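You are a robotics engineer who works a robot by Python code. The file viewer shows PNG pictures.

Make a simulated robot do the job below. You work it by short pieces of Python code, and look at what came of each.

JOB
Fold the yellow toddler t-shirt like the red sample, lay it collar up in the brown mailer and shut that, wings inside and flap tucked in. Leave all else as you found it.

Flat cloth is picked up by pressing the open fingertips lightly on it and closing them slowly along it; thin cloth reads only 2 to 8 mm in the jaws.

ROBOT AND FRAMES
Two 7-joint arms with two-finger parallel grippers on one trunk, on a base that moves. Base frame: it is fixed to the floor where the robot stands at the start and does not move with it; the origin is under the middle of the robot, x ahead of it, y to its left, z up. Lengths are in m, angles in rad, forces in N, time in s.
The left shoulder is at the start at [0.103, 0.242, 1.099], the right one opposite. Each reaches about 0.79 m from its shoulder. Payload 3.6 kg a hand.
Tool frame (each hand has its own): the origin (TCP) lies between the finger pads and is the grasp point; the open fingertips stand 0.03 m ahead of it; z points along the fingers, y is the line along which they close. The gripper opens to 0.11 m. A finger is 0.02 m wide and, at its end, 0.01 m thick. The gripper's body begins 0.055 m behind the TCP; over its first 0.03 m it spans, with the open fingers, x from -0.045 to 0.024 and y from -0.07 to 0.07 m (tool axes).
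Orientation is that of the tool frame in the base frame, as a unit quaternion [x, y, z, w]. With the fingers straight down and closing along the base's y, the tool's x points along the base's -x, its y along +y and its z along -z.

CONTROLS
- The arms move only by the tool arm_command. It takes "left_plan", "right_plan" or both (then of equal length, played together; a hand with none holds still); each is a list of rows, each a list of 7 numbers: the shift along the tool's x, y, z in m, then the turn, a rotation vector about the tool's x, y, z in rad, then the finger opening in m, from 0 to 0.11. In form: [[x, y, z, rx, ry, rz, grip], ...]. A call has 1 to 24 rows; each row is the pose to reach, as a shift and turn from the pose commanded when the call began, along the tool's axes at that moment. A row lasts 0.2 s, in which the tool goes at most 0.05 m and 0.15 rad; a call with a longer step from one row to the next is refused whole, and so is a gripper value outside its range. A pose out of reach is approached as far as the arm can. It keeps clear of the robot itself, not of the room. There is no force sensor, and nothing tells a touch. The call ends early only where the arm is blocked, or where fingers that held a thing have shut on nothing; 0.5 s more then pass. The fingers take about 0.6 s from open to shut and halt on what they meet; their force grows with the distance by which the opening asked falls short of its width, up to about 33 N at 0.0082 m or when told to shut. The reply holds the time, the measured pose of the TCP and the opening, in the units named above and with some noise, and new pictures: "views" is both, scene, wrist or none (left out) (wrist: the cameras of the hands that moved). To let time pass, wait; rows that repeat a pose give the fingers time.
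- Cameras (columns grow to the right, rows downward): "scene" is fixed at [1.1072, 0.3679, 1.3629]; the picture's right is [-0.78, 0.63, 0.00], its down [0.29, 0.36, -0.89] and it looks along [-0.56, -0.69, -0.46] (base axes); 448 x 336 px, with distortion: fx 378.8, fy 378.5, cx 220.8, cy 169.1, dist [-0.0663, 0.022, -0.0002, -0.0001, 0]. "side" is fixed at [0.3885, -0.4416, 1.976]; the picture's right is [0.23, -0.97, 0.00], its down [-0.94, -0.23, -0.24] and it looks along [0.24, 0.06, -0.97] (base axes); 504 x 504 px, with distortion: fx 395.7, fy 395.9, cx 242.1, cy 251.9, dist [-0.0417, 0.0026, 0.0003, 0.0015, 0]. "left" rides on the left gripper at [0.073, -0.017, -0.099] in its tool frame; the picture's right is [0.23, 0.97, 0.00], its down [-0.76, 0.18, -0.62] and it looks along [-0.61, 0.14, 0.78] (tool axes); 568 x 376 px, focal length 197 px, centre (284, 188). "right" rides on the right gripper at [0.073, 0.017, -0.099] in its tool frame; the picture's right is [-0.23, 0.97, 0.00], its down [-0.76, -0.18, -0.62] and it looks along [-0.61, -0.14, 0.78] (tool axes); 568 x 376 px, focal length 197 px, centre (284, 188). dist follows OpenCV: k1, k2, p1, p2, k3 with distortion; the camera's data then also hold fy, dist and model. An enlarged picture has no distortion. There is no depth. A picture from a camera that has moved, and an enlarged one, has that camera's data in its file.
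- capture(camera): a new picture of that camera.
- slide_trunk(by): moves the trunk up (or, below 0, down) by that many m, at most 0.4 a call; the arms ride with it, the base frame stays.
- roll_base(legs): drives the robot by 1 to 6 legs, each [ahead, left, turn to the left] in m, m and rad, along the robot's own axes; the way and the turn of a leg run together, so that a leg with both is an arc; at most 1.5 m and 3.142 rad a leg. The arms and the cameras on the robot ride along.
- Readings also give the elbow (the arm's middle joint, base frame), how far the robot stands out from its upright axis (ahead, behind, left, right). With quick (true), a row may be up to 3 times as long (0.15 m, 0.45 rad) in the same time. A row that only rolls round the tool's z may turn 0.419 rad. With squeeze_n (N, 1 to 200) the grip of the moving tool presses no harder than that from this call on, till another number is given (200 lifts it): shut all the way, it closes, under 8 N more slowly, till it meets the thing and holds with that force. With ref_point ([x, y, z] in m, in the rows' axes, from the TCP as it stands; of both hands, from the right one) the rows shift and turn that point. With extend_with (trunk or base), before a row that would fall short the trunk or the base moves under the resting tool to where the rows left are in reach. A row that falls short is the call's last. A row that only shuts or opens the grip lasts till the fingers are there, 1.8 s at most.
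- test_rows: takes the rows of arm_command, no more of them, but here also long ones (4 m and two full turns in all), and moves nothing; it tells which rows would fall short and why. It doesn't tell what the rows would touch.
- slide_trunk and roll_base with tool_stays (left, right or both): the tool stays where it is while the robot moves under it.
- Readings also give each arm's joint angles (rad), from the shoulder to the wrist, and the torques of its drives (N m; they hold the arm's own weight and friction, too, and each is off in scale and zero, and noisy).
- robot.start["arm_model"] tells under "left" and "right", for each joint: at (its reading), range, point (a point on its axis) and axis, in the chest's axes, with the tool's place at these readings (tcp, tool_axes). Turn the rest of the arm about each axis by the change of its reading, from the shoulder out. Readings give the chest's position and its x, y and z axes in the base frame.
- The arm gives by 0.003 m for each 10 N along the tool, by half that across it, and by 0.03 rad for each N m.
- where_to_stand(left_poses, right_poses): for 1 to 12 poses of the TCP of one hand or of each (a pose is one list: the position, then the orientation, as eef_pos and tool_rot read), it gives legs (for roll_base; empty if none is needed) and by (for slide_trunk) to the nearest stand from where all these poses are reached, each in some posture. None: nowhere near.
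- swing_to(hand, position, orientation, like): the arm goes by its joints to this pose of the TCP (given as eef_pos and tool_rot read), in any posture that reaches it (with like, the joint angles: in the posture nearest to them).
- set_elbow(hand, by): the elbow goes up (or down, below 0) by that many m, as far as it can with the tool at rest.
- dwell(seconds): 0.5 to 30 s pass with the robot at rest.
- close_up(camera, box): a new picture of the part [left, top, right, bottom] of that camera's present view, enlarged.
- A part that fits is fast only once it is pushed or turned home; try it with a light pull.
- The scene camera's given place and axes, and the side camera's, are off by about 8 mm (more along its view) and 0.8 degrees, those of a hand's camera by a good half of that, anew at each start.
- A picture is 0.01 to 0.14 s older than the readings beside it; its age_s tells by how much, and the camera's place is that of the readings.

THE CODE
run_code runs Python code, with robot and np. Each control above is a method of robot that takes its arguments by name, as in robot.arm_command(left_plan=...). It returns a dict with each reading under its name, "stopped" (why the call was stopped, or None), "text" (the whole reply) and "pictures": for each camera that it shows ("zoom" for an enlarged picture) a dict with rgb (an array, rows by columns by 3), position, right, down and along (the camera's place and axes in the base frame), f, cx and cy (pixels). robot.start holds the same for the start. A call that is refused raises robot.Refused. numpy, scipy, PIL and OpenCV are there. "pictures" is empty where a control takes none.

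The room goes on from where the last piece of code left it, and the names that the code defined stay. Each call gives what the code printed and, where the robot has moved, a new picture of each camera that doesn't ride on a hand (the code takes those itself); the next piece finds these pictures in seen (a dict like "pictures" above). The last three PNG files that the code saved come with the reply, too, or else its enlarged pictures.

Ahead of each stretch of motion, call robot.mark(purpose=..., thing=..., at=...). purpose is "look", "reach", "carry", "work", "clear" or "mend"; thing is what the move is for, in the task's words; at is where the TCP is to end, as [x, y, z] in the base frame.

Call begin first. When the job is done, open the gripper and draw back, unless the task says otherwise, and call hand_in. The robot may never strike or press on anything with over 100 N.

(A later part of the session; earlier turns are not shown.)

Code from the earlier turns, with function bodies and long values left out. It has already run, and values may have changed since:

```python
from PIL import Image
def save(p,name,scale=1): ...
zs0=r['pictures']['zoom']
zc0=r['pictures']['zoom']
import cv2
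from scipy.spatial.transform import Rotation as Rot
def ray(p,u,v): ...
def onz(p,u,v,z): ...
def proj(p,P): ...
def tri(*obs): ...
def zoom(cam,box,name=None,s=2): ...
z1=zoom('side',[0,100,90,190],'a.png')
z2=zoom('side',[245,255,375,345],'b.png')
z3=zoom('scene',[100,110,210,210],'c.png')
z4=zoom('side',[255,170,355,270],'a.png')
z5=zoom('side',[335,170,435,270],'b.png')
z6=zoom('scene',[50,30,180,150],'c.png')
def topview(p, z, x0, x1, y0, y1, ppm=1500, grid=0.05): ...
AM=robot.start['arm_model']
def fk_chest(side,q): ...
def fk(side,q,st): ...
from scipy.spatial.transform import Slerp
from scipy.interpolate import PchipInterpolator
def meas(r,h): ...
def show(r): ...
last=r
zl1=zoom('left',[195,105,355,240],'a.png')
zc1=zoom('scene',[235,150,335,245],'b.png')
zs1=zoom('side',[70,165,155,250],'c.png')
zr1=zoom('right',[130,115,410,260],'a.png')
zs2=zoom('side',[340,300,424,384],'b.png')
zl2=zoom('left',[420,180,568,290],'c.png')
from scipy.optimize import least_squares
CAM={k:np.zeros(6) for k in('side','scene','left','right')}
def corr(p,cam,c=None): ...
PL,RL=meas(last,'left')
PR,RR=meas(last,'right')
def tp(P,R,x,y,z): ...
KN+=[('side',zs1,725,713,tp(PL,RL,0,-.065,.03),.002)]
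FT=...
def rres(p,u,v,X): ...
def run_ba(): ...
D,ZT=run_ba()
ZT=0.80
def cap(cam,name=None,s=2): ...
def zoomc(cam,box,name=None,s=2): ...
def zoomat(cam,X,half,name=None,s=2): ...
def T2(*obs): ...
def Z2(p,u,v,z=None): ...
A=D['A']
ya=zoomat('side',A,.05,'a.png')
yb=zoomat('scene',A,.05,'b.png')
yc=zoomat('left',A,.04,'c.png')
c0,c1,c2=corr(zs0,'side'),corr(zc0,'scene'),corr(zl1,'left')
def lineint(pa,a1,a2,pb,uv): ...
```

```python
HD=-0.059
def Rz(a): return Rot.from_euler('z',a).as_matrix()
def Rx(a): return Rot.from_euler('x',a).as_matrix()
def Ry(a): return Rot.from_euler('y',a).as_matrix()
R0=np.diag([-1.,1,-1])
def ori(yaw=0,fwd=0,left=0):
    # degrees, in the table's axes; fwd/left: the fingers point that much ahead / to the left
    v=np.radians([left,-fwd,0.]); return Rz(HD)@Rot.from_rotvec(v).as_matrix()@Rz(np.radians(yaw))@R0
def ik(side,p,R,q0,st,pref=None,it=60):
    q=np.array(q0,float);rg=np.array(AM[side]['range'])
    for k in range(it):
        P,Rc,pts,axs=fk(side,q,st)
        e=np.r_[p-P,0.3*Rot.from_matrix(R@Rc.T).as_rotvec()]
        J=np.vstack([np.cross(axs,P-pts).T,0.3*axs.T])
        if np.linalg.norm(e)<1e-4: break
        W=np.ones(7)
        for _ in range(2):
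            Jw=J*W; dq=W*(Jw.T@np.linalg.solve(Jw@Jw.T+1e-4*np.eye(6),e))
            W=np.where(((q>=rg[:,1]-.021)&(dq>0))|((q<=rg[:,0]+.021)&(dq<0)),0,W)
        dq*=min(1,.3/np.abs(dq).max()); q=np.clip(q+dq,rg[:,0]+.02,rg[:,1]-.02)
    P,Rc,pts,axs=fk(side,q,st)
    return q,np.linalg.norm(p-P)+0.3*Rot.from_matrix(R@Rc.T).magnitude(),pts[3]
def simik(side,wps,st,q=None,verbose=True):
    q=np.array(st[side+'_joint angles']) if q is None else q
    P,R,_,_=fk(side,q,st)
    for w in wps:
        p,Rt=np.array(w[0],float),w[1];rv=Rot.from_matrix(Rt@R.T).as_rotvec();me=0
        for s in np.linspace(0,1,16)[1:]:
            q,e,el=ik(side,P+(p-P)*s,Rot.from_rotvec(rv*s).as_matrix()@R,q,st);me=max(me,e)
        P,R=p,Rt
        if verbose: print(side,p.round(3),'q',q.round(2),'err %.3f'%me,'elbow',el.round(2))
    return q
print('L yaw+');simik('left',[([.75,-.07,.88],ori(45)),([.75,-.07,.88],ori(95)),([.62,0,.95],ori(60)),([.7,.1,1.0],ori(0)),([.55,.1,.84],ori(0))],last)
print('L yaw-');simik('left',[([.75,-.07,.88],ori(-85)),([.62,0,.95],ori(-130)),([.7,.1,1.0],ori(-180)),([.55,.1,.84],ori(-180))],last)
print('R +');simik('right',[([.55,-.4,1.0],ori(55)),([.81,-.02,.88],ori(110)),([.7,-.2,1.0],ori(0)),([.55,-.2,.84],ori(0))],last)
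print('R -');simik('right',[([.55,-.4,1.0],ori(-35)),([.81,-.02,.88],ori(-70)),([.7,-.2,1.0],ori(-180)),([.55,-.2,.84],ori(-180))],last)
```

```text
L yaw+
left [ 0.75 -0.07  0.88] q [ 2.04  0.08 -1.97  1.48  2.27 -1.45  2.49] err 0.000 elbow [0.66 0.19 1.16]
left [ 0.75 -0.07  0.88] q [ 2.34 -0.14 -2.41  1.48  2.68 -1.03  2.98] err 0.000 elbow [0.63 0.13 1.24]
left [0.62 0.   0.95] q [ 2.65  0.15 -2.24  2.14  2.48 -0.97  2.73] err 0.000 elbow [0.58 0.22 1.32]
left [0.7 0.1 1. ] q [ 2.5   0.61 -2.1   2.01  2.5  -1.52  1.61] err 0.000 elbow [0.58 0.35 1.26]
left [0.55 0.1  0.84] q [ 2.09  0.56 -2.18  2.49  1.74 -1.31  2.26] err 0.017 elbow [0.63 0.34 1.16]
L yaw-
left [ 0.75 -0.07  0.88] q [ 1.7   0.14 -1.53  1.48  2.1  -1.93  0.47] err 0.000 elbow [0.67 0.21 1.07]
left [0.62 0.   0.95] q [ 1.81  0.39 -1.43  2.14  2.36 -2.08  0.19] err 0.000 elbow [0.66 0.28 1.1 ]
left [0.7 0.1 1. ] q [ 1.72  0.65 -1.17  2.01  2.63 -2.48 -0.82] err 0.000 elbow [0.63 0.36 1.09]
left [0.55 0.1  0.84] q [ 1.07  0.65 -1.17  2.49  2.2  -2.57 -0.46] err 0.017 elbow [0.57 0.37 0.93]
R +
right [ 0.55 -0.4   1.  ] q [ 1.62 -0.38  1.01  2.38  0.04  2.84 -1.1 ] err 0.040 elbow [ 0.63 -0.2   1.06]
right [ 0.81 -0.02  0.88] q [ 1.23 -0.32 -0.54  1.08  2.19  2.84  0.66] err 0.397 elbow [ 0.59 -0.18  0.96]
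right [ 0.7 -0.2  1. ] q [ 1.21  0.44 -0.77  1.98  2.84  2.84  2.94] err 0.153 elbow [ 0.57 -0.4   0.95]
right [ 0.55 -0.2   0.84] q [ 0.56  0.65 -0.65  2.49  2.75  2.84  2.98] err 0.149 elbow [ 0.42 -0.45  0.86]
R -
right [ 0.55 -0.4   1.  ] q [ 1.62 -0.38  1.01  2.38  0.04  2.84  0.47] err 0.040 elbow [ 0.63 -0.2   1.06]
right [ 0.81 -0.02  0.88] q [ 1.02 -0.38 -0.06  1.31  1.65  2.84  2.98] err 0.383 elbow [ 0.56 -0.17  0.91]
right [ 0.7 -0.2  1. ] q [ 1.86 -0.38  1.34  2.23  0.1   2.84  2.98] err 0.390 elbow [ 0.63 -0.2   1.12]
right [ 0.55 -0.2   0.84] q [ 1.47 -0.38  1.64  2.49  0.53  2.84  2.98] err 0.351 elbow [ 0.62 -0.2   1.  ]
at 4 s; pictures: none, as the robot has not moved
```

```python
def ikopt(side,p,R,q0,st,w=1.0):
    rg=np.array(AM[side]['range']);mid=rg.mean(1);hw=(rg[:,1]-rg[:,0])/2
    def f(q):
        P,Rc,pts,axs=fk(side,q,st)
        return np.r_[100*(p-P),30*Rot.from_matrix(R@Rc.T).as_rotvec(),w*0.3*((q-mid)/hw)**3,w*0.05*(q-q0)]
    s=least_squares(f,np.clip(q0,rg[:,0]+.03,rg[:,1]-.03),bounds=(rg[:,0]+.02,rg[:,1]-.02),max_nfev=60)
    q=s.x;P,Rc,pts,axs=fk(side,q,st)
    return q,np.linalg.norm(p-P)+0.3*Rot.from_matrix(R@Rc.T).magnitude(),pts[3]
def chain(side,wps,q,st):
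    for p,R in wps:
        for _ in range(2): q,e,el=ikopt(side,np.array(p,float),R,q,st)
        print('  ',np.round(p,2),'q',q.round(2),'err %.3f'%e,'elbow',el.round(2))
    return q
for q0 in ([2,.3,1.8,1.5,-2.3,1.5,0],[2,.3,1.8,1.5,-.5,-1.5,0]):
  for y0 in (110,-70):
    print('R',q0,y0)
    chain('right',[([.81,-.02,.88],ori(y0)),([.78,-.1,.95],ori(y0-50)),([.75,-.2,1.0],ori(y0-110,0,20)),([.85,-.2,1.15],ori(y0-110,20,20)),([.6,-.2,.84],ori(y0-110,0,20)),([.6,-.2,.84],ori(y0-110,0,0))],np.array(q0,float),last)
for y0 in (95,-85):
    print('L',y0)
    chain('left',[([.75,-.07,.88],ori(y0)),([.64,-.03,.93],ori(y0-45)),([.75,.1,1.0],ori(y0-95,0,-20)),([.85,.1,1.15],ori(y0-95,20,-20)),([.6,.1,.84],ori(y0-95,0,-20)),([.6,.1,.84],ori(y0-95,0,0))],np.array(last['left_joint angles']),last)
```

```text
R [2, 0.3, 1.8, 1.5, -2.3, 1.5, 0] 110
   [ 0.81 -0.02  0.88] q [ 1.76 -0.38  2.55  0.05  0.09  1.93  0.94] err 0.134 elbow [ 0.63 -0.19  1.06]
   [ 0.78 -0.1   0.95] q [ 1.91 -0.38  2.55  0.05 -0.14  2.25  1.64] err 0.140 elbow [ 0.63 -0.19  1.11]
   [ 0.75 -0.2   1.  ] q [ 2.57 -0.38  2.55  1.56  0.56  1.73  1.89] err 0.096 elbow [ 0.56 -0.19  1.29]
   [ 0.85 -0.2   1.15] q [ 2.71 -0.38  2.55  1.19  0.6   1.65  2.23] err 0.041 elbow [ 0.54 -0.18  1.32]
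   [ 0.6  -0.2   0.84] q [ 2.34 -0.38  2.55  2.33  1.19  1.41  1.05] err 0.127 elbow [ 0.6  -0.19  1.23]
   [ 0.6  -0.2   0.84] q [ 2.41 -0.38  2.55  2.37  1.29  1.11  1.15] err 0.201 elbow [ 0.59 -0.19  1.25]
R [2, 0.3, 1.8, 1.5, -2.3, 1.5, 0] -70
   [ 0.81 -0.02  0.88] q [ 1.76 -0.38  2.55  0.05 -1.79 -1.93  2.2 ] err 0.133 elbow [ 0.63 -0.19  1.06]
   [ 0.78 -0.1   0.95] q [ 1.96 -0.38  2.55  0.22 -1.73 -2.07  2.98] err 0.153 elbow [ 0.63 -0.19  1.12]
   [ 0.75 -0.2   1.  ] q [ 2.57 -0.38  2.55  1.56 -1.53 -1.73  2.95] err 0.096 elbow [ 0.56 -0.19  1.29]
   [ 0.85 -0.2   1.15] q [ 2.75 -0.38  2.55  1.35 -1.51 -1.56  2.98] err 0.063 elbow [ 0.53 -0.18  1.32]
   [ 0.6  -0.2   0.84] q [ 2.34 -0.38  2.55  2.33 -1.14 -1.41  1.86] err 0.127 elbow [ 0.6  -0.19  1.23]
   [ 0.6  -0.2   0.84] q [ 2.41 -0.38  2.55  2.37 -1.26 -1.11  1.74] err 0.201 elbow [ 0.59 -0.19  1.25]
R [2, 0.3, 1.8, 1.5, -0.5, -1.5, 0] 110
   [ 0.81 -0.02  0.88] q [ 2.16 -0.38  2.55  1.71 -1.01 -1.2   2.98] err 0.452 elbow [ 0.62 -0.19  1.18]
   [ 0.78 -0.1   0.95] q [ 2.56 -0.38  2.55  2.49 -0.74 -1.14  2.98] err 0.488 elbow [ 0.57 -0.19  1.28]
   [ 0.75 -0.2   1.  ] q [ 2.95  0.97  2.55  2.49 -0.75 -0.27  2.98] err 0.440 elbow [ 0.4  -0.54  1.24]
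   [ 0.85 -0.2   1.15] q [ 2.95  0.8   2.55  2.49 -0.74 -0.83  2.98] err 0.591 elbow [ 0.42 -0.51  1.28]
   [ 0.6  -0.2   0.84] q [ 2.34 -0.38  2.55  2.33  1.19  1.41  1.05] err 0.127 elbow [ 0.6  -0.19  1.23]
   [ 0.6  -0.2   0.84] q [ 2.41 -0.38  2.55  2.37  1.29  1.11  1.15] err 0.201 elbow [ 0.59 -0.19  1.25]
R [2, 0.3, 1.8, 1.5, -0.5, -1.5, 0] -70
   [ 0.81 -0.02  0.88] q [ 1.76 -0.38  2.55  0.05 -1.79 -1.93  2.2 ] err 0.133 elbow [ 0.63 -0.19  1.06]
   [ 0.78 -0.1   0.95] q [ 1.96 -0.38  2.55  0.22 -1.73 -2.07  2.98] err 0.153 elbow [ 0.63 -0.19  1.12]
   [ 0.75 -0.2   1.  ] q [ 2.57 -0.38  2.55  1.56 -1.53 -1.73  2.95] err 0.096 elbow [ 0.56 -0.19  1.29]
   [ 0.85 -0.2   1.15] q [ 2.75 -0.38  2.55  1.35 -1.51 -1.56  2.98] err 0.063 elbow [ 0.53 -0.18  1.32]
   [ 0.6  -0.2   0.84] q [ 2.34 -0.38  2.55  2.33 -1.14 -1.41  1.86] err 0.127 elbow [ 0.6  -0.19  1.23]
   [ 0.6  -0.2   0.84] q [ 2.41 -0.38  2.55  2.37 -1.26 -1.11  1.74] err 0.201 elbow [ 0.59 -0.19  1.25]
L 95
   [ 0.75 -0.07  0.88] q [ 2.34 -0.14 -2.41  1.48  2.68 -1.03  2.98] err 0.000 elbow [0.63 0.13 1.24]
   [ 0.64 -0.03  0.93] q [ 2.3   0.22 -1.99  2.01  2.29 -1.32  2.84] err 0.000 elbow [0.64 0.23 1.24]
   [0.75 0.1  1.  ] q [ 1.85  0.81 -1.37  1.85  2.39 -1.79  1.61] err 0.000 elbow [0.6  0.4  1.11]
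   [0.85 0.1  1.15] q [ 2.04  0.62 -1.21  1.45  2.3  -1.94  1.52] err 0.000 elbow [0.62 0.35 1.17]
   [0.6  0.1  0.84] q [ 1.31  1.01 -1.37  2.43  1.74 -1.52  1.82] err 0.000 elbow [0.54 0.45 1.01]
   [0.6  0.1  0.84] q [ 1.7   0.75 -1.74  2.39  1.88 -1.76  2.2 ] err 0.000 elbow [0.61 0.39 1.07]
L -85
   [ 0.75 -0.07  0.88] q [ 1.72  0.14 -1.55  1.48  2.1  -1.91  0.46] err 0.000 elbow [0.67 0.21 1.07]
   [ 0.64 -0.03  0.93] q [ 1.94  0.31 -1.63  2.01  2.24 -1.81 -0.01] err 0.000 elbow [0.66 0.26 1.14]
   [0.75 0.1  1.  ] q [ 1.8   0.81 -1.31  1.85  2.39 -1.83 -1.5 ] err 0.000 elbow [0.6  0.4  1.11]
   [0.85 0.1  1.15] q [ 2.01  0.62 -1.16  1.45  2.29 -1.98 -1.6 ] err 0.000 elbow [0.63 0.35 1.17]
   [0.6  0.1  0.84] q [ 1.28  1.   -1.33  2.43  1.75 -1.55 -1.31] err 0.000 elbow [0.54 0.45 1.01]
   [0.6  0.1  0.84] q [ 1.63  0.76 -1.67  2.39  1.9  -1.83 -0.92] err 0.000 elbow [0.61 0.39 1.05]
at 4 s; pictures: none, as the robot has not moved
```

```python
for q0 in ([1.8,.3,-1.6,1.5,2.2,-1.8,0],[1.8,.3,-1.6,1.5,-2.2,1.8,0],[1.8,.3,-1.6,1.5,.5,1.8,0],[1.8,.3,-1.6,1.5,-.5,-1.8,0]):
  for y0 in (110,-70):
    print('R',q0,y0)
    chain('right',[([.81,-.02,.88],ori(y0)),([.78,-.1,.95],ori(y0-50)),([.75,-.2,1.0],ori(y0-110,0,20)),([.85,-.2,1.15],ori(y0-110,20,20)),([.6,-.2,.84],ori(y0-110,0,0))],np.array(q0,float),last)
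```

```text
R [1.8, 0.3, -1.6, 1.5, 2.2, -1.8, 0] 110
   [ 0.81 -0.02  0.88] q [ 1.68 -0.03 -1.45  1.08  2.05 -1.97 -0.17] err 0.000 elbow [ 0.64 -0.25  1.06]
   [ 0.78 -0.1   0.95] q [ 1.88  0.28 -1.54  1.47  2.29 -1.99  0.8 ] err 0.000 elbow [ 0.63 -0.35  1.12]
   [ 0.75 -0.2   1.  ] q [ 1.83  0.76 -1.36  1.77  2.38 -1.8   1.61] err 0.000 elbow [ 0.56 -0.48  1.11]
   [ 0.85 -0.2   1.15] q [ 2.03  0.53 -1.19  1.36  2.26 -1.95  1.51] err 0.000 elbow [ 0.59 -0.42  1.17]
   [ 0.6  -0.2   0.84] q [ 1.68  0.77 -1.71  2.34  1.9  -1.77  2.13] err 0.000 elbow [ 0.56 -0.48  1.07]
R [1.8, 0.3, -1.6, 1.5, 2.2, -1.8, 0] -70
   [ 0.81 -0.02  0.88] q [ 1.84 -0.03 -1.74  1.08  2.21 -1.73  2.86] err 0.000 elbow [ 0.64 -0.25  1.1 ]
   [ 0.78 -0.1   0.95] q [ 2.51  0.04 -2.55  1.56  2.84 -0.96  2.98] err 0.069 elbow [ 0.58 -0.28  1.28]
   [ 0.75 -0.2   1.  ] q [ 2.38  0.78 -2.55  1.94  2.84 -0.36  2.98] err 0.269 elbow [ 0.53 -0.49  1.21]
   [ 0.85 -0.2   1.15] q [ 2.65  0.68 -2.55  1.75  2.84 -0.33  2.98] err 0.266 elbow [ 0.5  -0.47  1.27]
   [ 0.6  -0.2   0.84] q [ 1.98  0.69 -2.55  1.91  2.84 -0.26  2.98] err 0.329 elbow [ 0.57 -0.47  1.12]
R [1.8, 0.3, -1.6, 1.5, -2.2, 1.8, 0] 110
   [ 0.81 -0.02  0.88] q [ 1.86 -0.03 -1.77  1.08 -1.95  1.71  1.81] err 0.000 elbow [ 0.64 -0.25  1.11]
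   [ 0.78 -0.1   0.95] q [ 1.94  0.28 -1.63  1.47 -2.05  1.9   2.67] err 0.000 elbow [ 0.63 -0.35  1.14]
   [ 0.75 -0.2   1.  ] q [ 1.36  0.5  -0.63  1.72 -2.84  2.71  2.98] err 0.025 elbow [ 0.59 -0.42  1.  ]
   [ 0.85 -0.2   1.15] q [ 1.78  0.36 -0.69  1.32 -2.84  2.46  2.98] err 0.011 elbow [ 0.62 -0.38  1.11]
   [ 0.6  -0.2   0.84] q [ 0.92  0.78 -0.69  2.17 -2.84  2.61  2.98] err 0.156 elbow [ 0.48 -0.49  0.93]
R [1.8, 0.3, -1.6, 1.5, -2.2, 1.8, 0] -70
   [ 0.81 -0.02  0.88] q [ 1.86 -0.03 -1.78  1.08 -1.93  1.69 -1.33] err 0.000 elbow [ 0.64 -0.25  1.11]
   [ 0.78 -0.1   0.95] q [ 2.04  0.27 -1.77  1.47 -1.88  1.76 -0.42] err 0.000 elbow [ 0.63 -0.34  1.16]
   [ 0.75 -0.2   1.  ] q [ 1.96  0.77 -1.52  1.77 -1.76  1.68  0.51] err 0.000 elbow [ 0.56 -0.48  1.14]
   [ 0.85 -0.2   1.15] q [ 2.21  0.57 -1.5   1.36 -1.84  1.71  0.33] err 0.000 elbow [ 0.58 -0.43  1.21]
   [ 0.6  -0.2   0.84] q [ 1.82  0.75 -1.86  2.34 -2.25  1.63  1.12] err 0.000 elbow [ 0.56 -0.48  1.09]
R [1.8, 0.3, -1.6, 1.5, 0.5, 1.8, 0] 110
   [ 0.81 -0.02  0.88] q [ 1.86 -0.03 -1.77  1.08 -1.95  1.7   1.81] err 0.000 elbow [ 0.64 -0.25  1.11]
   [ 0.78 -0.1   0.95] q [ 1.94  0.28 -1.63  1.47 -2.05  1.9   2.67] err 0.000 elbow [ 0.63 -0.35  1.14]
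   [ 0.75 -0.2   1.  ] q [ 1.36  0.5  -0.63  1.72 -2.84  2.71  2.98] err 0.025 elbow [ 0.59 -0.42  1.  ]
   [ 0.85 -0.2   1.15] q [ 1.78  0.36 -0.69  1.32 -2.84  2.46  2.98] err 0.011 elbow [ 0.62 -0.38  1.11]
   [ 0.6  -0.2   0.84] q [ 0.92  0.78 -0.69  2.17 -2.84  2.61  2.98] err 0.156 elbow [ 0.48 -0.49  0.93]
R [1.8, 0.3, -1.6, 1.5, 0.5, 1.8, 0] -70
   [ 0.81 -0.02  0.88] q [ 1.87 -0.04 -1.78  1.08 -1.93  1.69 -1.33] err 0.000 elbow [ 0.64 -0.25  1.11]
   [ 0.78 -0.1   0.95] q [ 2.04  0.27 -1.77  1.47 -1.88  1.76 -0.42] err 0.000 elbow [ 0.63 -0.34  1.16]
   [ 0.75 -0.2   1.  ] q [ 1.96  0.77 -1.52  1.77 -1.76  1.68  0.51] err 0.000 elbow [ 0.56 -0.48  1.14]
   [ 0.85 -0.2   1.15] q [ 2.21  0.57 -1.5   1.36 -1.84  1.71  0.33] err 0.000 elbow [ 0.58 -0.43  1.21]
   [ 0.6  -0.2   0.84] q [ 1.82  0.75 -1.86  2.34 -2.25  1.63  1.12] err 0.000 elbow [ 0.56 -0.48  1.09]
R [1.8, 0.3, -1.6, 1.5, -0.5, -1.8, 0] 110
   [ 0.81 -0.02  0.88] q [ 1.67 -0.03 -1.45  1.08  2.05 -1.98 -0.17] err 0.000 elbow [ 0.64 -0.25  1.06]
   [ 0.78 -0.1   0.95] q [ 1.88  0.28 -1.54  1.47  2.29 -1.99  0.8 ] err 0.000 elbow [ 0.63 -0.35  1.12]
   [ 0.75 -0.2   1.  ] q [ 1.83  0.76 -1.36  1.77  2.38 -1.8   1.61] err 0.000 elbow [ 0.56 -0.48  1.11]
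   [ 0.85 -0.2   1.15] q [ 2.03  0.53 -1.19  1.36  2.26 -1.95  1.51] err 0.000 elbow [ 0.59 -0.42  1.17]
   [ 0.6  -0.2   0.84] q [ 1.68  0.77 -1.71  2.34  1.9  -1.77  2.13] err 0.000 elbow [ 0.56 -0.48  1.07]
R [1.8, 0.3, -1.6, 1.5, -0.5, -1.8, 0] -70
   [ 0.81 -0.02  0.88] q [ 1.87 -0.04 -1.79  1.08 -1.93  1.69 -1.33] err 0.000 elbow [ 0.64 -0.25  1.11]
   [ 0.78 -0.1   0.95] q [ 2.04  0.27 -1.77  1.47 -1.88  1.76 -0.42] err 0.000 elbow [ 0.63 -0.34  1.16]
   [ 0.75 -0.2   1.  ] q [ 1.96  0.77 -1.52  1.77 -1.76  1.68  0.51] err 0.000 elbow [ 0.56 -0.48  1.14]
   [ 0.85 -0.2   1.15] q [ 2.21  0.57 -1.5   1.36 -1.84  1.71  0.33] err 0.000 elbow [ 0.58 -0.43  1.21]
   [ 0.6  -0.2   0.84] q [ 1.82  0.75 -1.86  2.34 -2.25  1.63  1.12] err 0.000 elbow [ 0.56 -0.48  1.09]
at 4 s; pictures: none, as the robot has not moved
```

```python
qa=np.array(last['right_joint angles'])
for pt,Rt in (([.68,-.30,1.08],ori(70,0,0)),([.66,-.28,1.15],ori(70,10,15))):
    qb,e,el=ikopt('right',np.array(pt),Rt,np.array([1.9,.5,-1.5,1.7,2.3,-1.9,.8]),last);print(qb.round(2),e,el.round(2))
    pa=fk('right',qa,last)[0];pb=np.array(pt)
    for s in np.linspace(0,1,11):
        P,R,pts,_=fk('right',qa+(qb-qa)*s,last);d=(pb-pa)/np.linalg.norm(pb-pa);w=P-pa
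        print('%.1f'%s,'tcp',P.round(2),'wrist',pts[5].round(2),'elb',pts[3].round(2),'z',R[:,2].round(2),'off %.2f'%np.linalg.norm(w-d*np.clip(w@d,0,np.linalg.norm(pb-pa))))
```

```text
[ 2.36  0.93 -1.7   1.92  2.76 -2.18  0.56] 7.705087354458298e-05 [ 0.5  -0.52  1.21]
0.0 tcp [ 0.39 -0.62  0.97] wrist [ 0.39 -0.62  1.16] elb [ 0.6  -0.43  1.1 ] z [ 0.01  0.01 -1.  ] off 0.00
0.1 tcp [ 0.32 -0.67  1.09] wrist [ 0.38 -0.6   1.25] elb [ 0.59 -0.44  1.13] z [-0.34 -0.38 -0.86] off 0.15
0.2 tcp [ 0.26 -0.68  1.25] wrist [ 0.38 -0.56  1.33] elb [ 0.58 -0.45  1.15] z [-0.65 -0.63 -0.43] off 0.31
0.3 tcp [ 0.23 -0.6   1.42] wrist [ 0.39 -0.5   1.39] elb [ 0.57 -0.46  1.17] z [-0.82 -0.56  0.16] off 0.47
0.4 tcp [ 0.27 -0.47  1.55] wrist [ 0.41 -0.44  1.43] elb [ 0.56 -0.47  1.18] z [-0.75 -0.16  0.64] off 0.59
0.5 tcp [ 0.36 -0.3   1.6 ] wrist [ 0.44 -0.37  1.44] elb [ 0.55 -0.47  1.19] z [-0.45  0.38  0.81] off 0.60
0.6 tcp [ 0.48 -0.17  1.55] wrist [ 0.49 -0.32  1.44] elb [ 0.54 -0.48  1.2 ] z [-0.04  0.81  0.58] off 0.53
0.7 tcp [ 0.59 -0.11  1.43] wrist [ 0.54 -0.29  1.42] elb [ 0.53 -0.49  1.21] z [0.3  0.95 0.07] off 0.41
0.8 tcp [ 0.67 -0.12  1.29] wrist [ 0.59 -0.27  1.38] elb [ 0.52 -0.49  1.21] z [ 0.41  0.77 -0.48] off 0.27
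0.9 tcp [ 0.69 -0.2   1.16] wrist [ 0.64 -0.28  1.33] elb [ 0.51 -0.5   1.21] z [ 0.28  0.4  -0.87] off 0.13
1.0 tcp [ 0.68 -0.3   1.08] wrist [ 0.68 -0.3   1.27] elb [ 0.5  -0.52  1.21] z [ 0.  0. -1.] off 0.00
[ 2.32  1.03 -1.39  1.98  2.78 -2.1   0.58] 7.458469675270428e-05 [ 0.47 -0.53  1.19]
0.0 tcp [ 0.39 -0.62  0.97] wrist [ 0.39 -0.62  1.16] elb [ 0.6  -0.43  1.1 ] z [ 0.01  0.01 -1.  ] off 0.00
0.1 tcp [ 0.31 -0.67  1.08] wrist [ 0.38 -0.6   1.24] elb [ 0.59 -0.45  1.13] z [-0.33 -0.35 -0.88] off 0.14
0.2 tcp [ 0.25 -0.68  1.22] wrist [ 0.37 -0.57  1.31] elb [ 0.58 -0.46  1.15] z [-0.64 -0.6  -0.49] off 0.29
0.3 tcp [ 0.21 -0.63  1.38] wrist [ 0.37 -0.52  1.37] elb [ 0.56 -0.47  1.16] z [-0.83 -0.56  0.06] off 0.44
0.4 tcp [ 0.23 -0.51  1.51] wrist [ 0.38 -0.47  1.41] elb [ 0.55 -0.48  1.18] z [-0.8  -0.22  0.55] off 0.54
0.5 tcp [ 0.3  -0.36  1.58] wrist [ 0.41 -0.41  1.43] elb [ 0.54 -0.49  1.19] z [-0.55  0.27  0.79] off 0.56
0.6 tcp [ 0.41 -0.23  1.57] wrist [ 0.44 -0.37  1.44] elb [ 0.53 -0.5   1.19] z [-0.15  0.72  0.68] off 0.49
0.7 tcp [ 0.53 -0.16  1.48] wrist [ 0.49 -0.34  1.43] elb [ 0.51 -0.5   1.2 ] z [0.22 0.94 0.27] off 0.38
0.8 tcp [ 0.62 -0.15  1.36] wrist [ 0.53 -0.32  1.41] elb [ 0.5  -0.51  1.2 ] z [ 0.42  0.87 -0.25] off 0.25
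0.9 tcp [ 0.66 -0.2   1.24] wrist [ 0.58 -0.31  1.38] elb [ 0.49 -0.52  1.2 ] z [ 0.39  0.6  -0.7 ] off 0.12
1.0 tcp [ 0.66 -0.28  1.15] wrist [ 0.62 -0.33  1.33] elb [ 0.47 -0.53  1.19] z [ 0.19  0.25 -0.95] off 0.00
at 4 s; pictures: none, as the robot has not moved
```

```python
pt=np.array([.62,-.29,1.08]);Rt=ori(70,0,0)
qb,e,el=ikopt('right',pt,Rt,np.array([1.9,.5,-1.5,1.7,2.3,-1.9,.8]),last);print(qb.round(2),e)
robot.mark(purpose='reach',thing='yellow toddler t-shirt',at=pt.tolist())
try:
    r=robot.swing_to(hand='right',position=pt.tolist(),orientation=Rot.from_matrix(Rt).as_quat().tolist(),like=qb.tolist());print(r['text']);last=r
except robot.Refused as ex: print('refused',ex)
```

```text
[ 2.42  1.01 -1.66  2.15  2.84 -2.17  0.71] 8.239934496557827e-05
t: 12.4
left_eef_pos: [0.6504, -0.0111, 0.9706]
left_tool_rot: [0.026, 1.0, 0.003, -0.001]
left_opening: 0.11
left_joint angles: [2.206, 0.347, -1.78, 2.002, 2.381, -1.632, 2.073]
left_joint torques: [12.44, 0.76, 6.65, -2.43, 0.12, 0.06, 0.09]
left_elbow: [0.641, 0.273, 1.2131]
right_eef_pos: [0.6199, -0.2898, 1.0791]
right_tool_rot: [-0.548, 0.836, 0.0, 0.002]
right_opening: 0.11
right_joint angles: [2.436, 1.012, -1.693, 2.152, 2.822, -2.147, 0.689]
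right_joint torques: [8.93, -3.35, 5.51, -2.65, -0.14, 0.01, -0.03]
right_elbow: [0.47, -0.531, 1.209]
trunk travel left (down, up): [-0.217, 0.546]
robot x, y, heading: [0.2417, -0.0237, -0.059]
stands out: [0.47, 0.29, 0.38, 0.56]
chest position: [0.3235, -0.0309, 1.104]
chest axes: [[0.9711, -0.0546, -0.2322], [0.0561, 0.9984, 0.0], [0.2318, -0.013, 0.9727]]
at 12 s; pictures: scene, side
```

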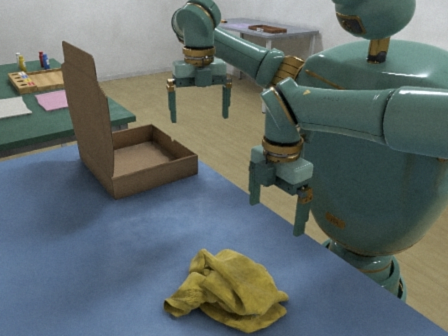

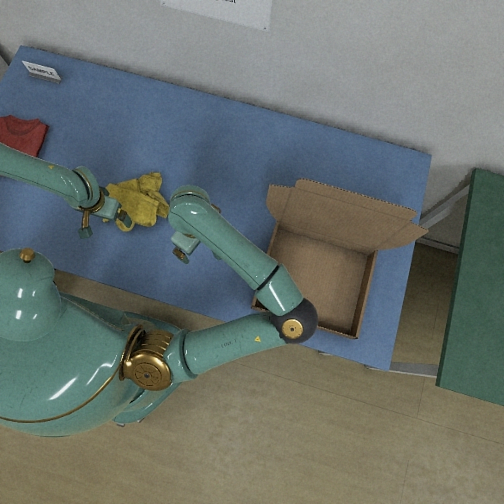

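```python
pr2=cap('right','a.png')
zr2=zoomat('right',[.76,-.06,.84],.10,'b.png')
for n in 'ADE': print(n,(proj(zr2,D[n])*2).round())
```

```text
A [493. 316.]
D [495. 603.]
E [254. 463.]
at 12 s; pictures: a.png, b.png
```

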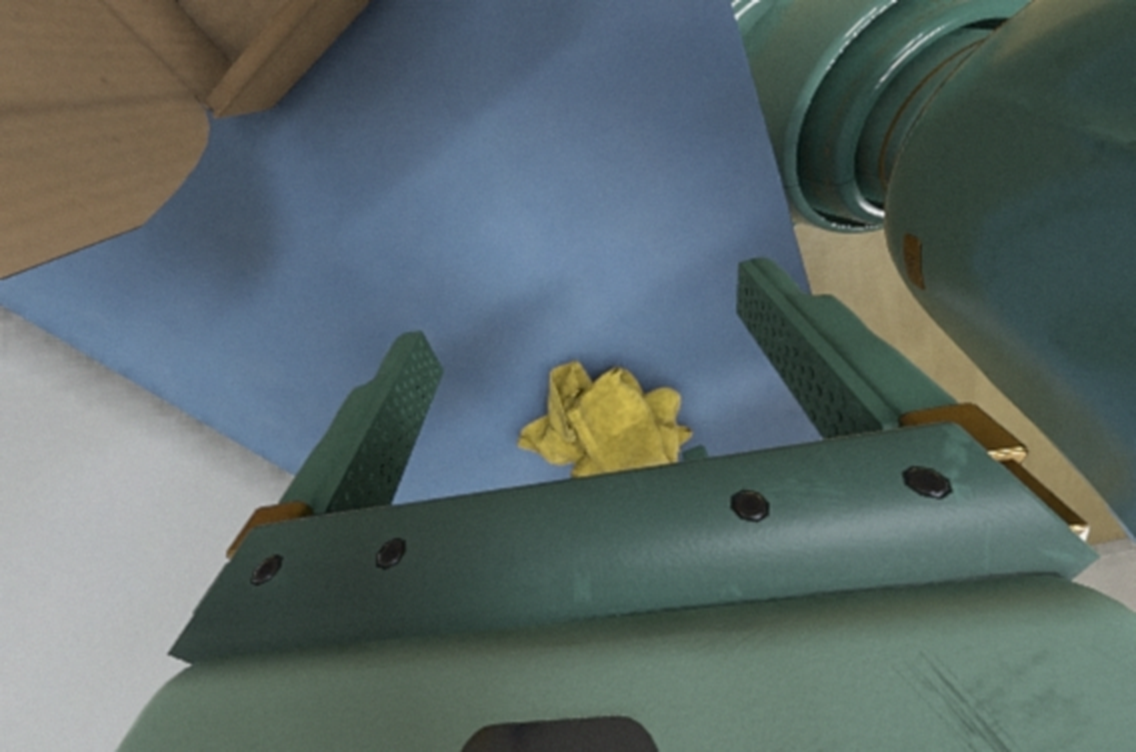

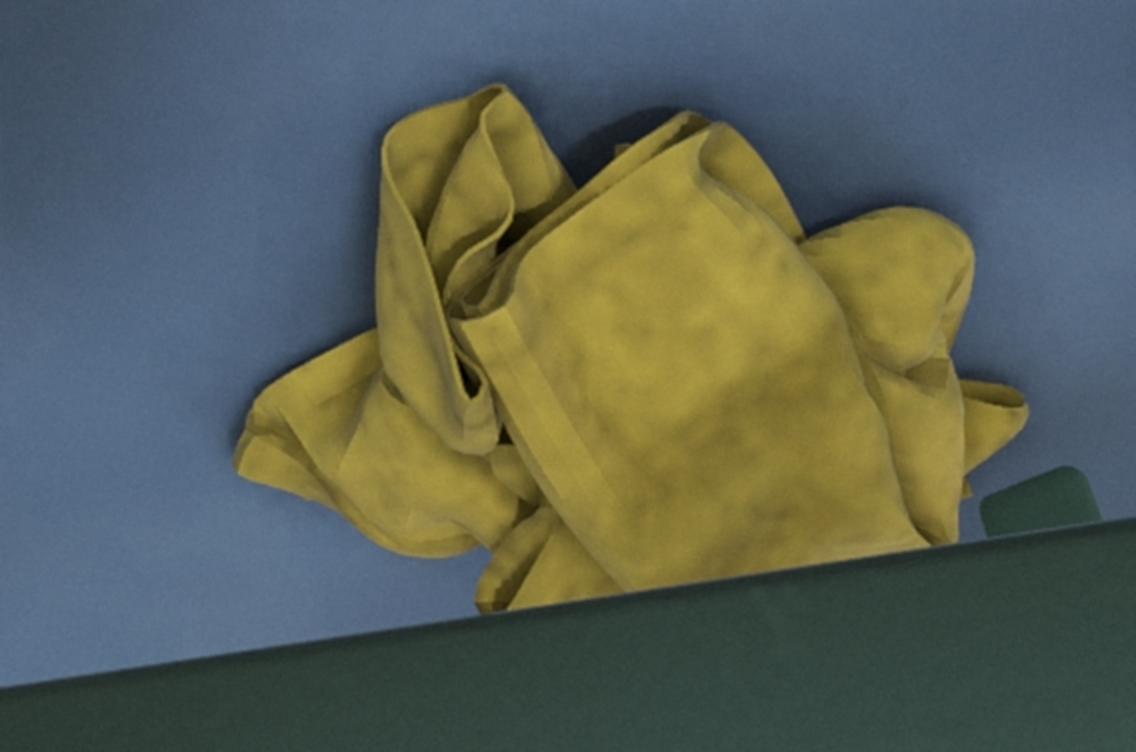

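```python
cmd={'left':[np.array(last['left_eef_pos']),Rz(-0.0562)@R0,0.11],'right':[pt.copy(),Rt.copy(),0.11]}
def build(L=None,R=None,v=0.04,w=0.13,rows=None,ease=True):
    # L,R: lists of (pos,R,grip) waypoints (None = keep); same length if both. Returns absolute poses per row.
    hands={h:W for h,W in(('left',L),('right',R)) if W}
    K={}
    for h,W in hands.items():
        k=[tuple(cmd[h])]
        for wp in W:
            wp=list(wp)+[None]*(3-len(wp))
            k.append(tuple(k[-1][i] if wp[i] is None else (np.array(wp[i],float) if i<2 else wp[i]) for i in range(3)))
        K[h]=k
    m=len(next(iter(K.values())))-1
    vs=np.broadcast_to(v,m)
    dur=[max(max(np.linalg.norm(k[i+1][0]-k[i][0])/vs[i],Rot.from_matrix(k[i+1][1]@k[i][1].T).magnitude()/w,0.5) for k in K.values()) for i in range(m)]
    T=np.r_[0,np.cumsum(dur)]
    n=rows or int(np.ceil(T[-1]))
    while True:
        s=np.arange(1,n+1)/n
        if ease and n>3: s=0.65*s+0.35*(1-np.cos(np.pi*s))/2
        t=np.clip(s*T[-1],0,T[-1]);out={};ok=True
        for h,k in K.items():
            P=PchipInterpolator(T,np.array([a[0] for a in k]))(t) if m>1 else k[0][0]+np.outer(s,k[1][0]-k[0][0])
            Rs=Slerp(T,Rot.from_matrix(np.array([a[1] for a in k])))(t).as_matrix()
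            G=np.interp(t,T,[a[2] for a in k]);out[h]=list(zip(P,Rs,G))
            pp=np.vstack([k[0][0],P]);rr=Rot.from_matrix(np.concatenate([[k[0][1]],Rs]))
            if np.linalg.norm(np.diff(pp,axis=0),axis=1).max()>0.049 or (rr[1:]*rr[:-1].inv()).magnitude().max()>0.147: ok=False
        if ok: return out
        n+=1
def torows(h,poses):
    p0,R0_,_=cmd[h]
    return [[*map(float,R0_.T@(p-p0)),*map(float,Rot.from_matrix(R0_.T@R).as_rotvec()),float(np.clip(g,0,.11))] for p,R,g in poses]
def resync(r,hs=('left','right')):
    for h in hs: cmd[h][0],cmd[h][1]=meas(r,h)
def err(r):
    for h in('left','right'):
        p,R=meas(r,h);print(h,'at',p,'d(mm)',((p-cmd[h][0])*1000).round(1),'dR',Rot.from_matrix(R@cmd[h][1].T).as_rotvec().round(3),'open',r[h+'_opening'],'q',np.round(r[h+'_joint angles'],2),'tau',r[h+'_joint torques'][:4])
def play(out,test=True,quiet=False,**kw):
    global last
    n=len(next(iter(out.values())));nch=int(np.ceil(n/24));per=int(np.ceil(n/nch))
    for i in range(0,n,per):
        a={h+'_plan':torows(h,o[i:i+per]) for h,o in out.items()}
        if test:
            tx=robot.test_rows(**a)['text']
            if not tx.startswith('every row'): print('TEST',i,tx);return None
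        r=robot.arm_command(**a,**kw);last=r
        for h,o in out.items(): cmd[h]=list(o[min(i+per,n)-1])
        if r['stopped'] or 'short' in r['text']:
            print('STOP',r['stopped'],r['text'][:600]);err(r);return None
    if not quiet: print('t',r['t'],'rows',n);err(r)
    return r
def move(L=None,R=None,v=0.04,w=0.13,rows=None,ease=True,**kw): return play(build(L,R,v,w,rows,ease),**kw)
def check(L=None,R=None,v=0.04,w=0.13):
    out=build(L,R,v,w);n=len(next(iter(out.values())));idx=np.unique(np.linspace(0,n-1,min(n,24)).round().astype(int))
    print(n,'rows:',robot.test_rows(**{h+'_plan':torows(h,[o[i] for i in idx]) for h,o in out.items()})['text'])
def grip(L=None,R=None,n=1,**kw):
    out={}
    for h,g in(('left',L),('right',R)):
        if g is not None: out[h]=[(cmd[h][0],cmd[h][1],cmd[h][2]+(g-cmd[h][2])*(i+1)/n) for i in range(n)]
    return play(out,test=False,**kw)
def tip(p,R): return np.array(p,float)-0.03*R[:,2]   # TCP for a fingertip point
gA=np.array([.756,-.064,.839]);RA=ori(81)
check(L=[(tip(gA+[0,0,.06],RA),RA,.04),(tip(gA,RA),)])
robot.mark(purpose='reach',thing='yellow toddler t-shirt',at=tip(gA,RA).tolist())
r=move(L=[(tip(gA+[0,0,.055],RA),RA,.04)])
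p=cap('left','a.png');q=zoomat('scene',[.76,-.06,.87],.07,'b.png')
```

```text
14 rows: every row is in reach
t 15.2 rows 12
left at [ 0.7554 -0.0639  0.9237] d(mm) [-0.6  0.1 -0.3] dR [ 0.003 -0.     0.006] open 0.0399 q [ 2.23  0.05 -2.1   1.47  2.48 -1.37  3.  ] tau [15.38, 2.37, 6.01, -3.37]
right at [ 0.6203 -0.2902  1.0796] d(mm) [ 0.3 -0.2 -0.4] dR [ 0.002 -0.003 -0.002] open 0.11 q [ 2.44  1.01 -1.69  2.15  2.82 -2.15  0.69] tau [9.36, -3.79, 5.76, -2.8]
at 15 s; pictures: scene, side, a.png, b.png
```

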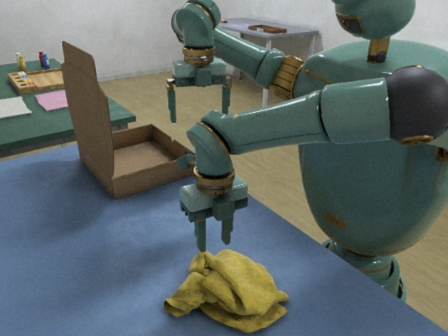

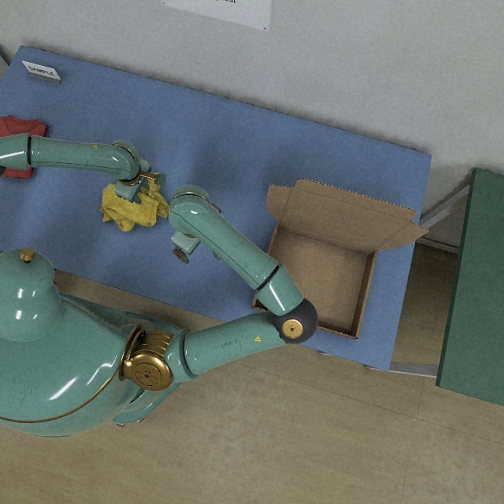

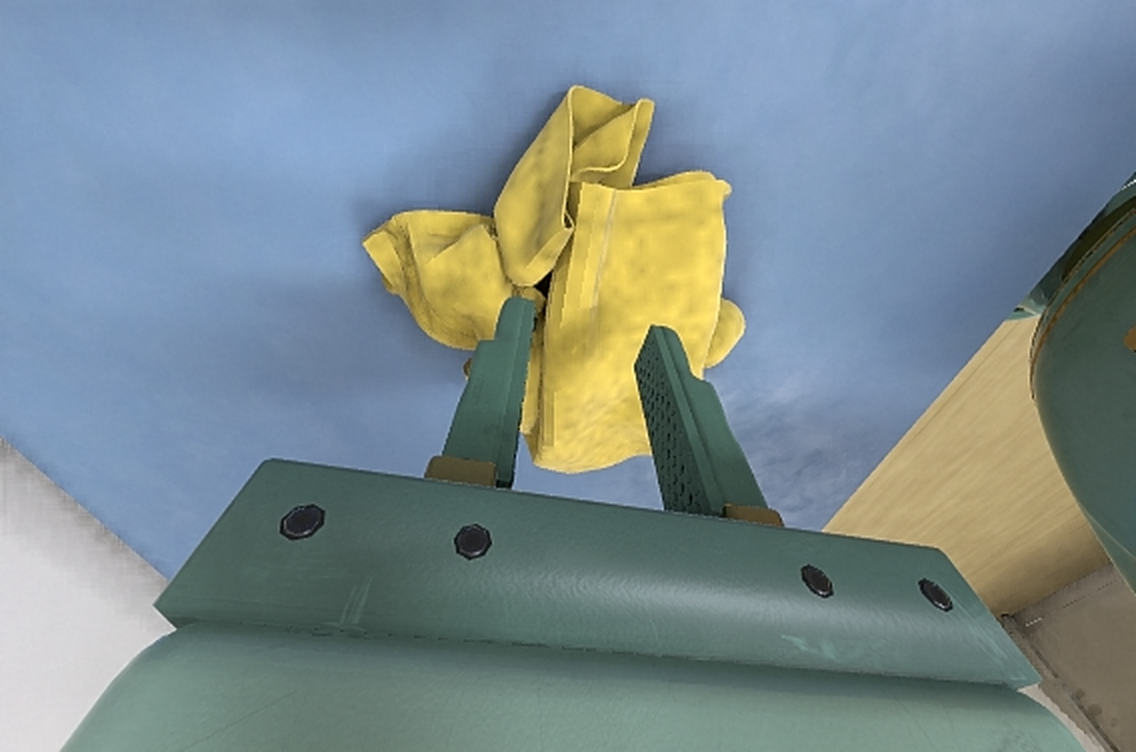

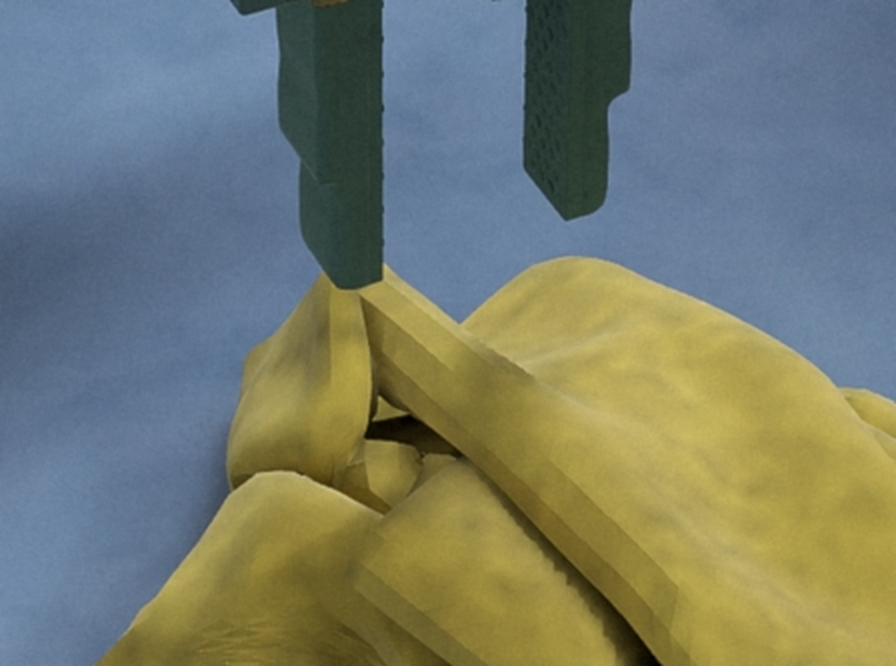

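```python
def foot(tcp,R,g,z=0.03):
    return [np.array([tcp+R@np.array([x,s*y,z]) for x,y in((.01,g/2),(-.01,g/2),(-.01,g/2+.01),(.01,g/2+.01))]) for s in(1,-1)]
def overlay(p,polys,name,s=2,closed=True):
    im=cv2.resize(p['rgb'].astype(np.uint8),None,fx=s,fy=s,interpolation=cv2.INTER_CUBIC)
    cols=[(255,0,0),(255,0,0),(0,255,255),(0,255,255),(255,0,255),(255,0,255),(255,255,255),(255,255,255)]
    for i,P in enumerate(polys):
        uv=(proj(p,np.atleast_2d(P))*s).round().astype(np.int32)
        if len(uv)==1: cv2.circle(im,tuple(map(int,uv[0])),4,cols[i%8],1)
        else: cv2.polylines(im,[uv],closed,cols[i%8],1,cv2.LINE_AA)
    Image.fromarray(im).save(name)
zl3=zoomat('left',[.76,-.08,.855],.05)
overlay(zl3,foot(tip(gA+[0,0,.02],RA),RA,.04)+foot(tip(gA,RA),RA,.04)+foot(cmd['left'][0],RA,.04),'a.png')
overlay(q,foot(tip(gA+[0,0,.02],RA),RA,.04)+foot(tip(gA,RA),RA,.04)+foot(cmd['left'][0],RA,.04),'b.png')
```

```text
at 15 s; pictures: a.png, b.png
```

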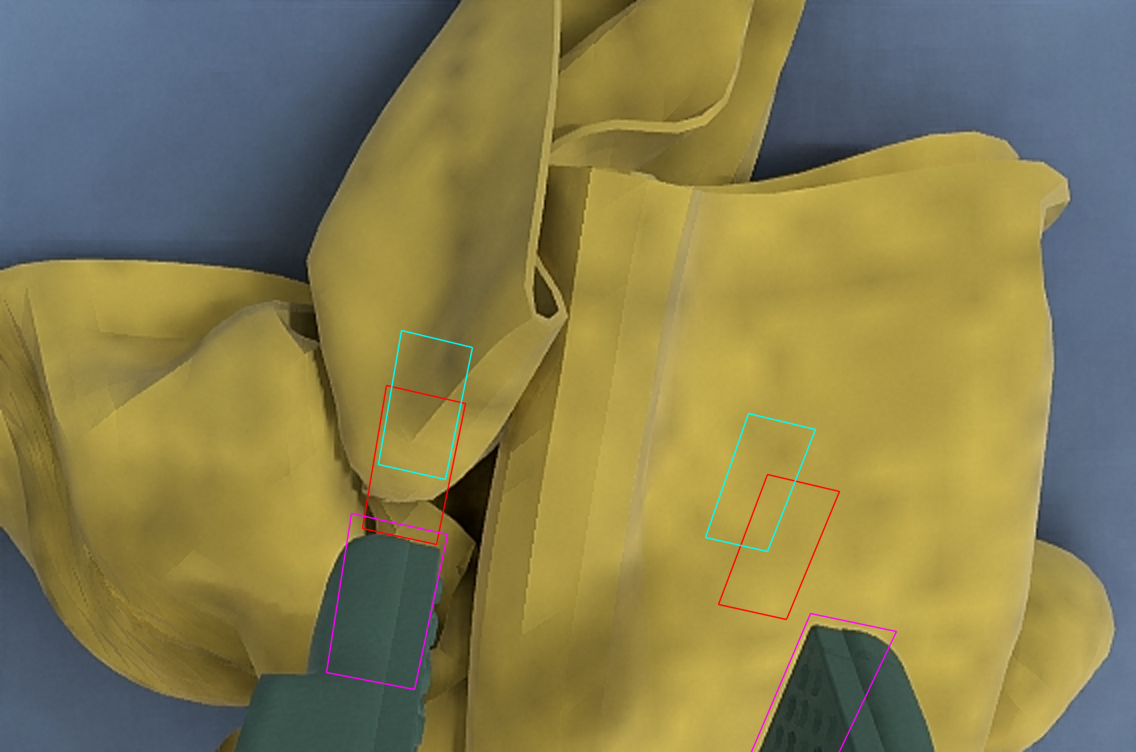

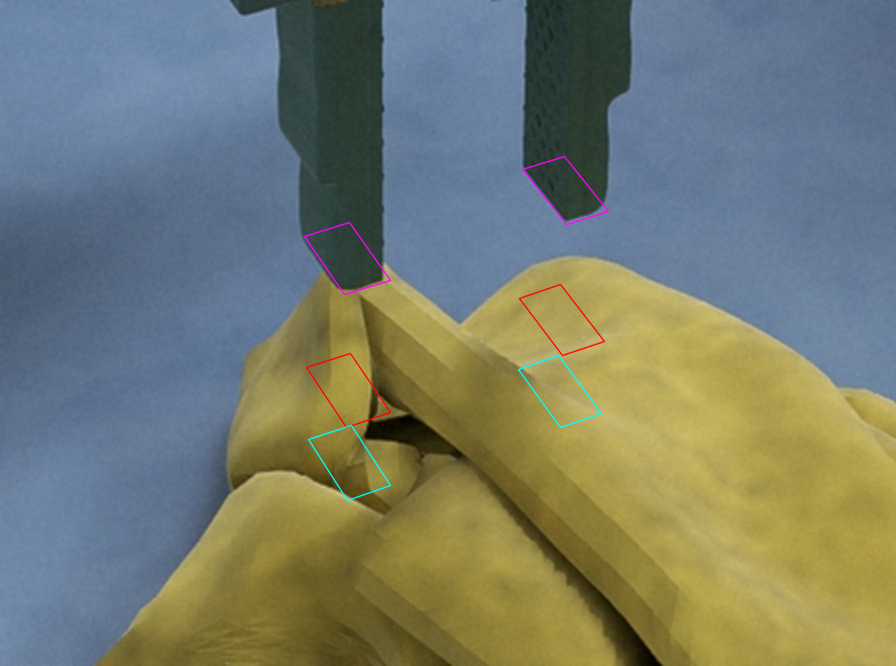

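```python
gA=np.array([.7555,-.062,.840])
r=move(L=[(tip(gA,RA),)],v=.02)
zl4=zoomat('left',[.76,-.07,.85],.05,'a.png')
r=grip(L=0,n=4)
zl5=zoomat('left',[.76,-.07,.85],.05,'b.png');q=zoomat('scene',[.76,-.06,.86],.07,'c.png')
```

```text
t 16.2 rows 3
left at [ 0.755  -0.061   0.8698] d(mm) [-0.5  1.  -0.2] dR [ 0.003 -0.     0.004] open 0.0399 q [ 2.13  0.04 -2.15  1.48  2.36 -1.27  3.  ] tau [15.46, 1.99, 6.05, -2.85]
right at [ 0.6202 -0.2902  1.0796] d(mm) [ 0.2 -0.2 -0.4] dR [ 0.002 -0.003 -0.002] open 0.11 q [ 2.44  1.01 -1.69  2.15  2.82 -2.15  0.69] tau [9.01, -4.24, 5.52, -2.86]
t 18.4 rows 4
left at [ 0.7556 -0.0613  0.8693] d(mm) [ 0.1  0.7 -0.7] dR [0.003 0.003 0.005] open 0.0038 q [ 2.13  0.04 -2.15  1.47  2.36 -1.27  3.  ] tau [15.5, 1.03, 5.77, -2.92]
right at [ 0.6204 -0.2902  1.0795] d(mm) [ 0.4 -0.2 -0.5] dR [ 0.002 -0.003 -0.002] open 0.11 q [ 2.44  1.01 -1.69  2.15  2.82 -2.15  0.69] tau [9.34, -4.14, 5.88, -2.82]
at 18 s; pictures: scene, side, a.png, b.png, c.png
```

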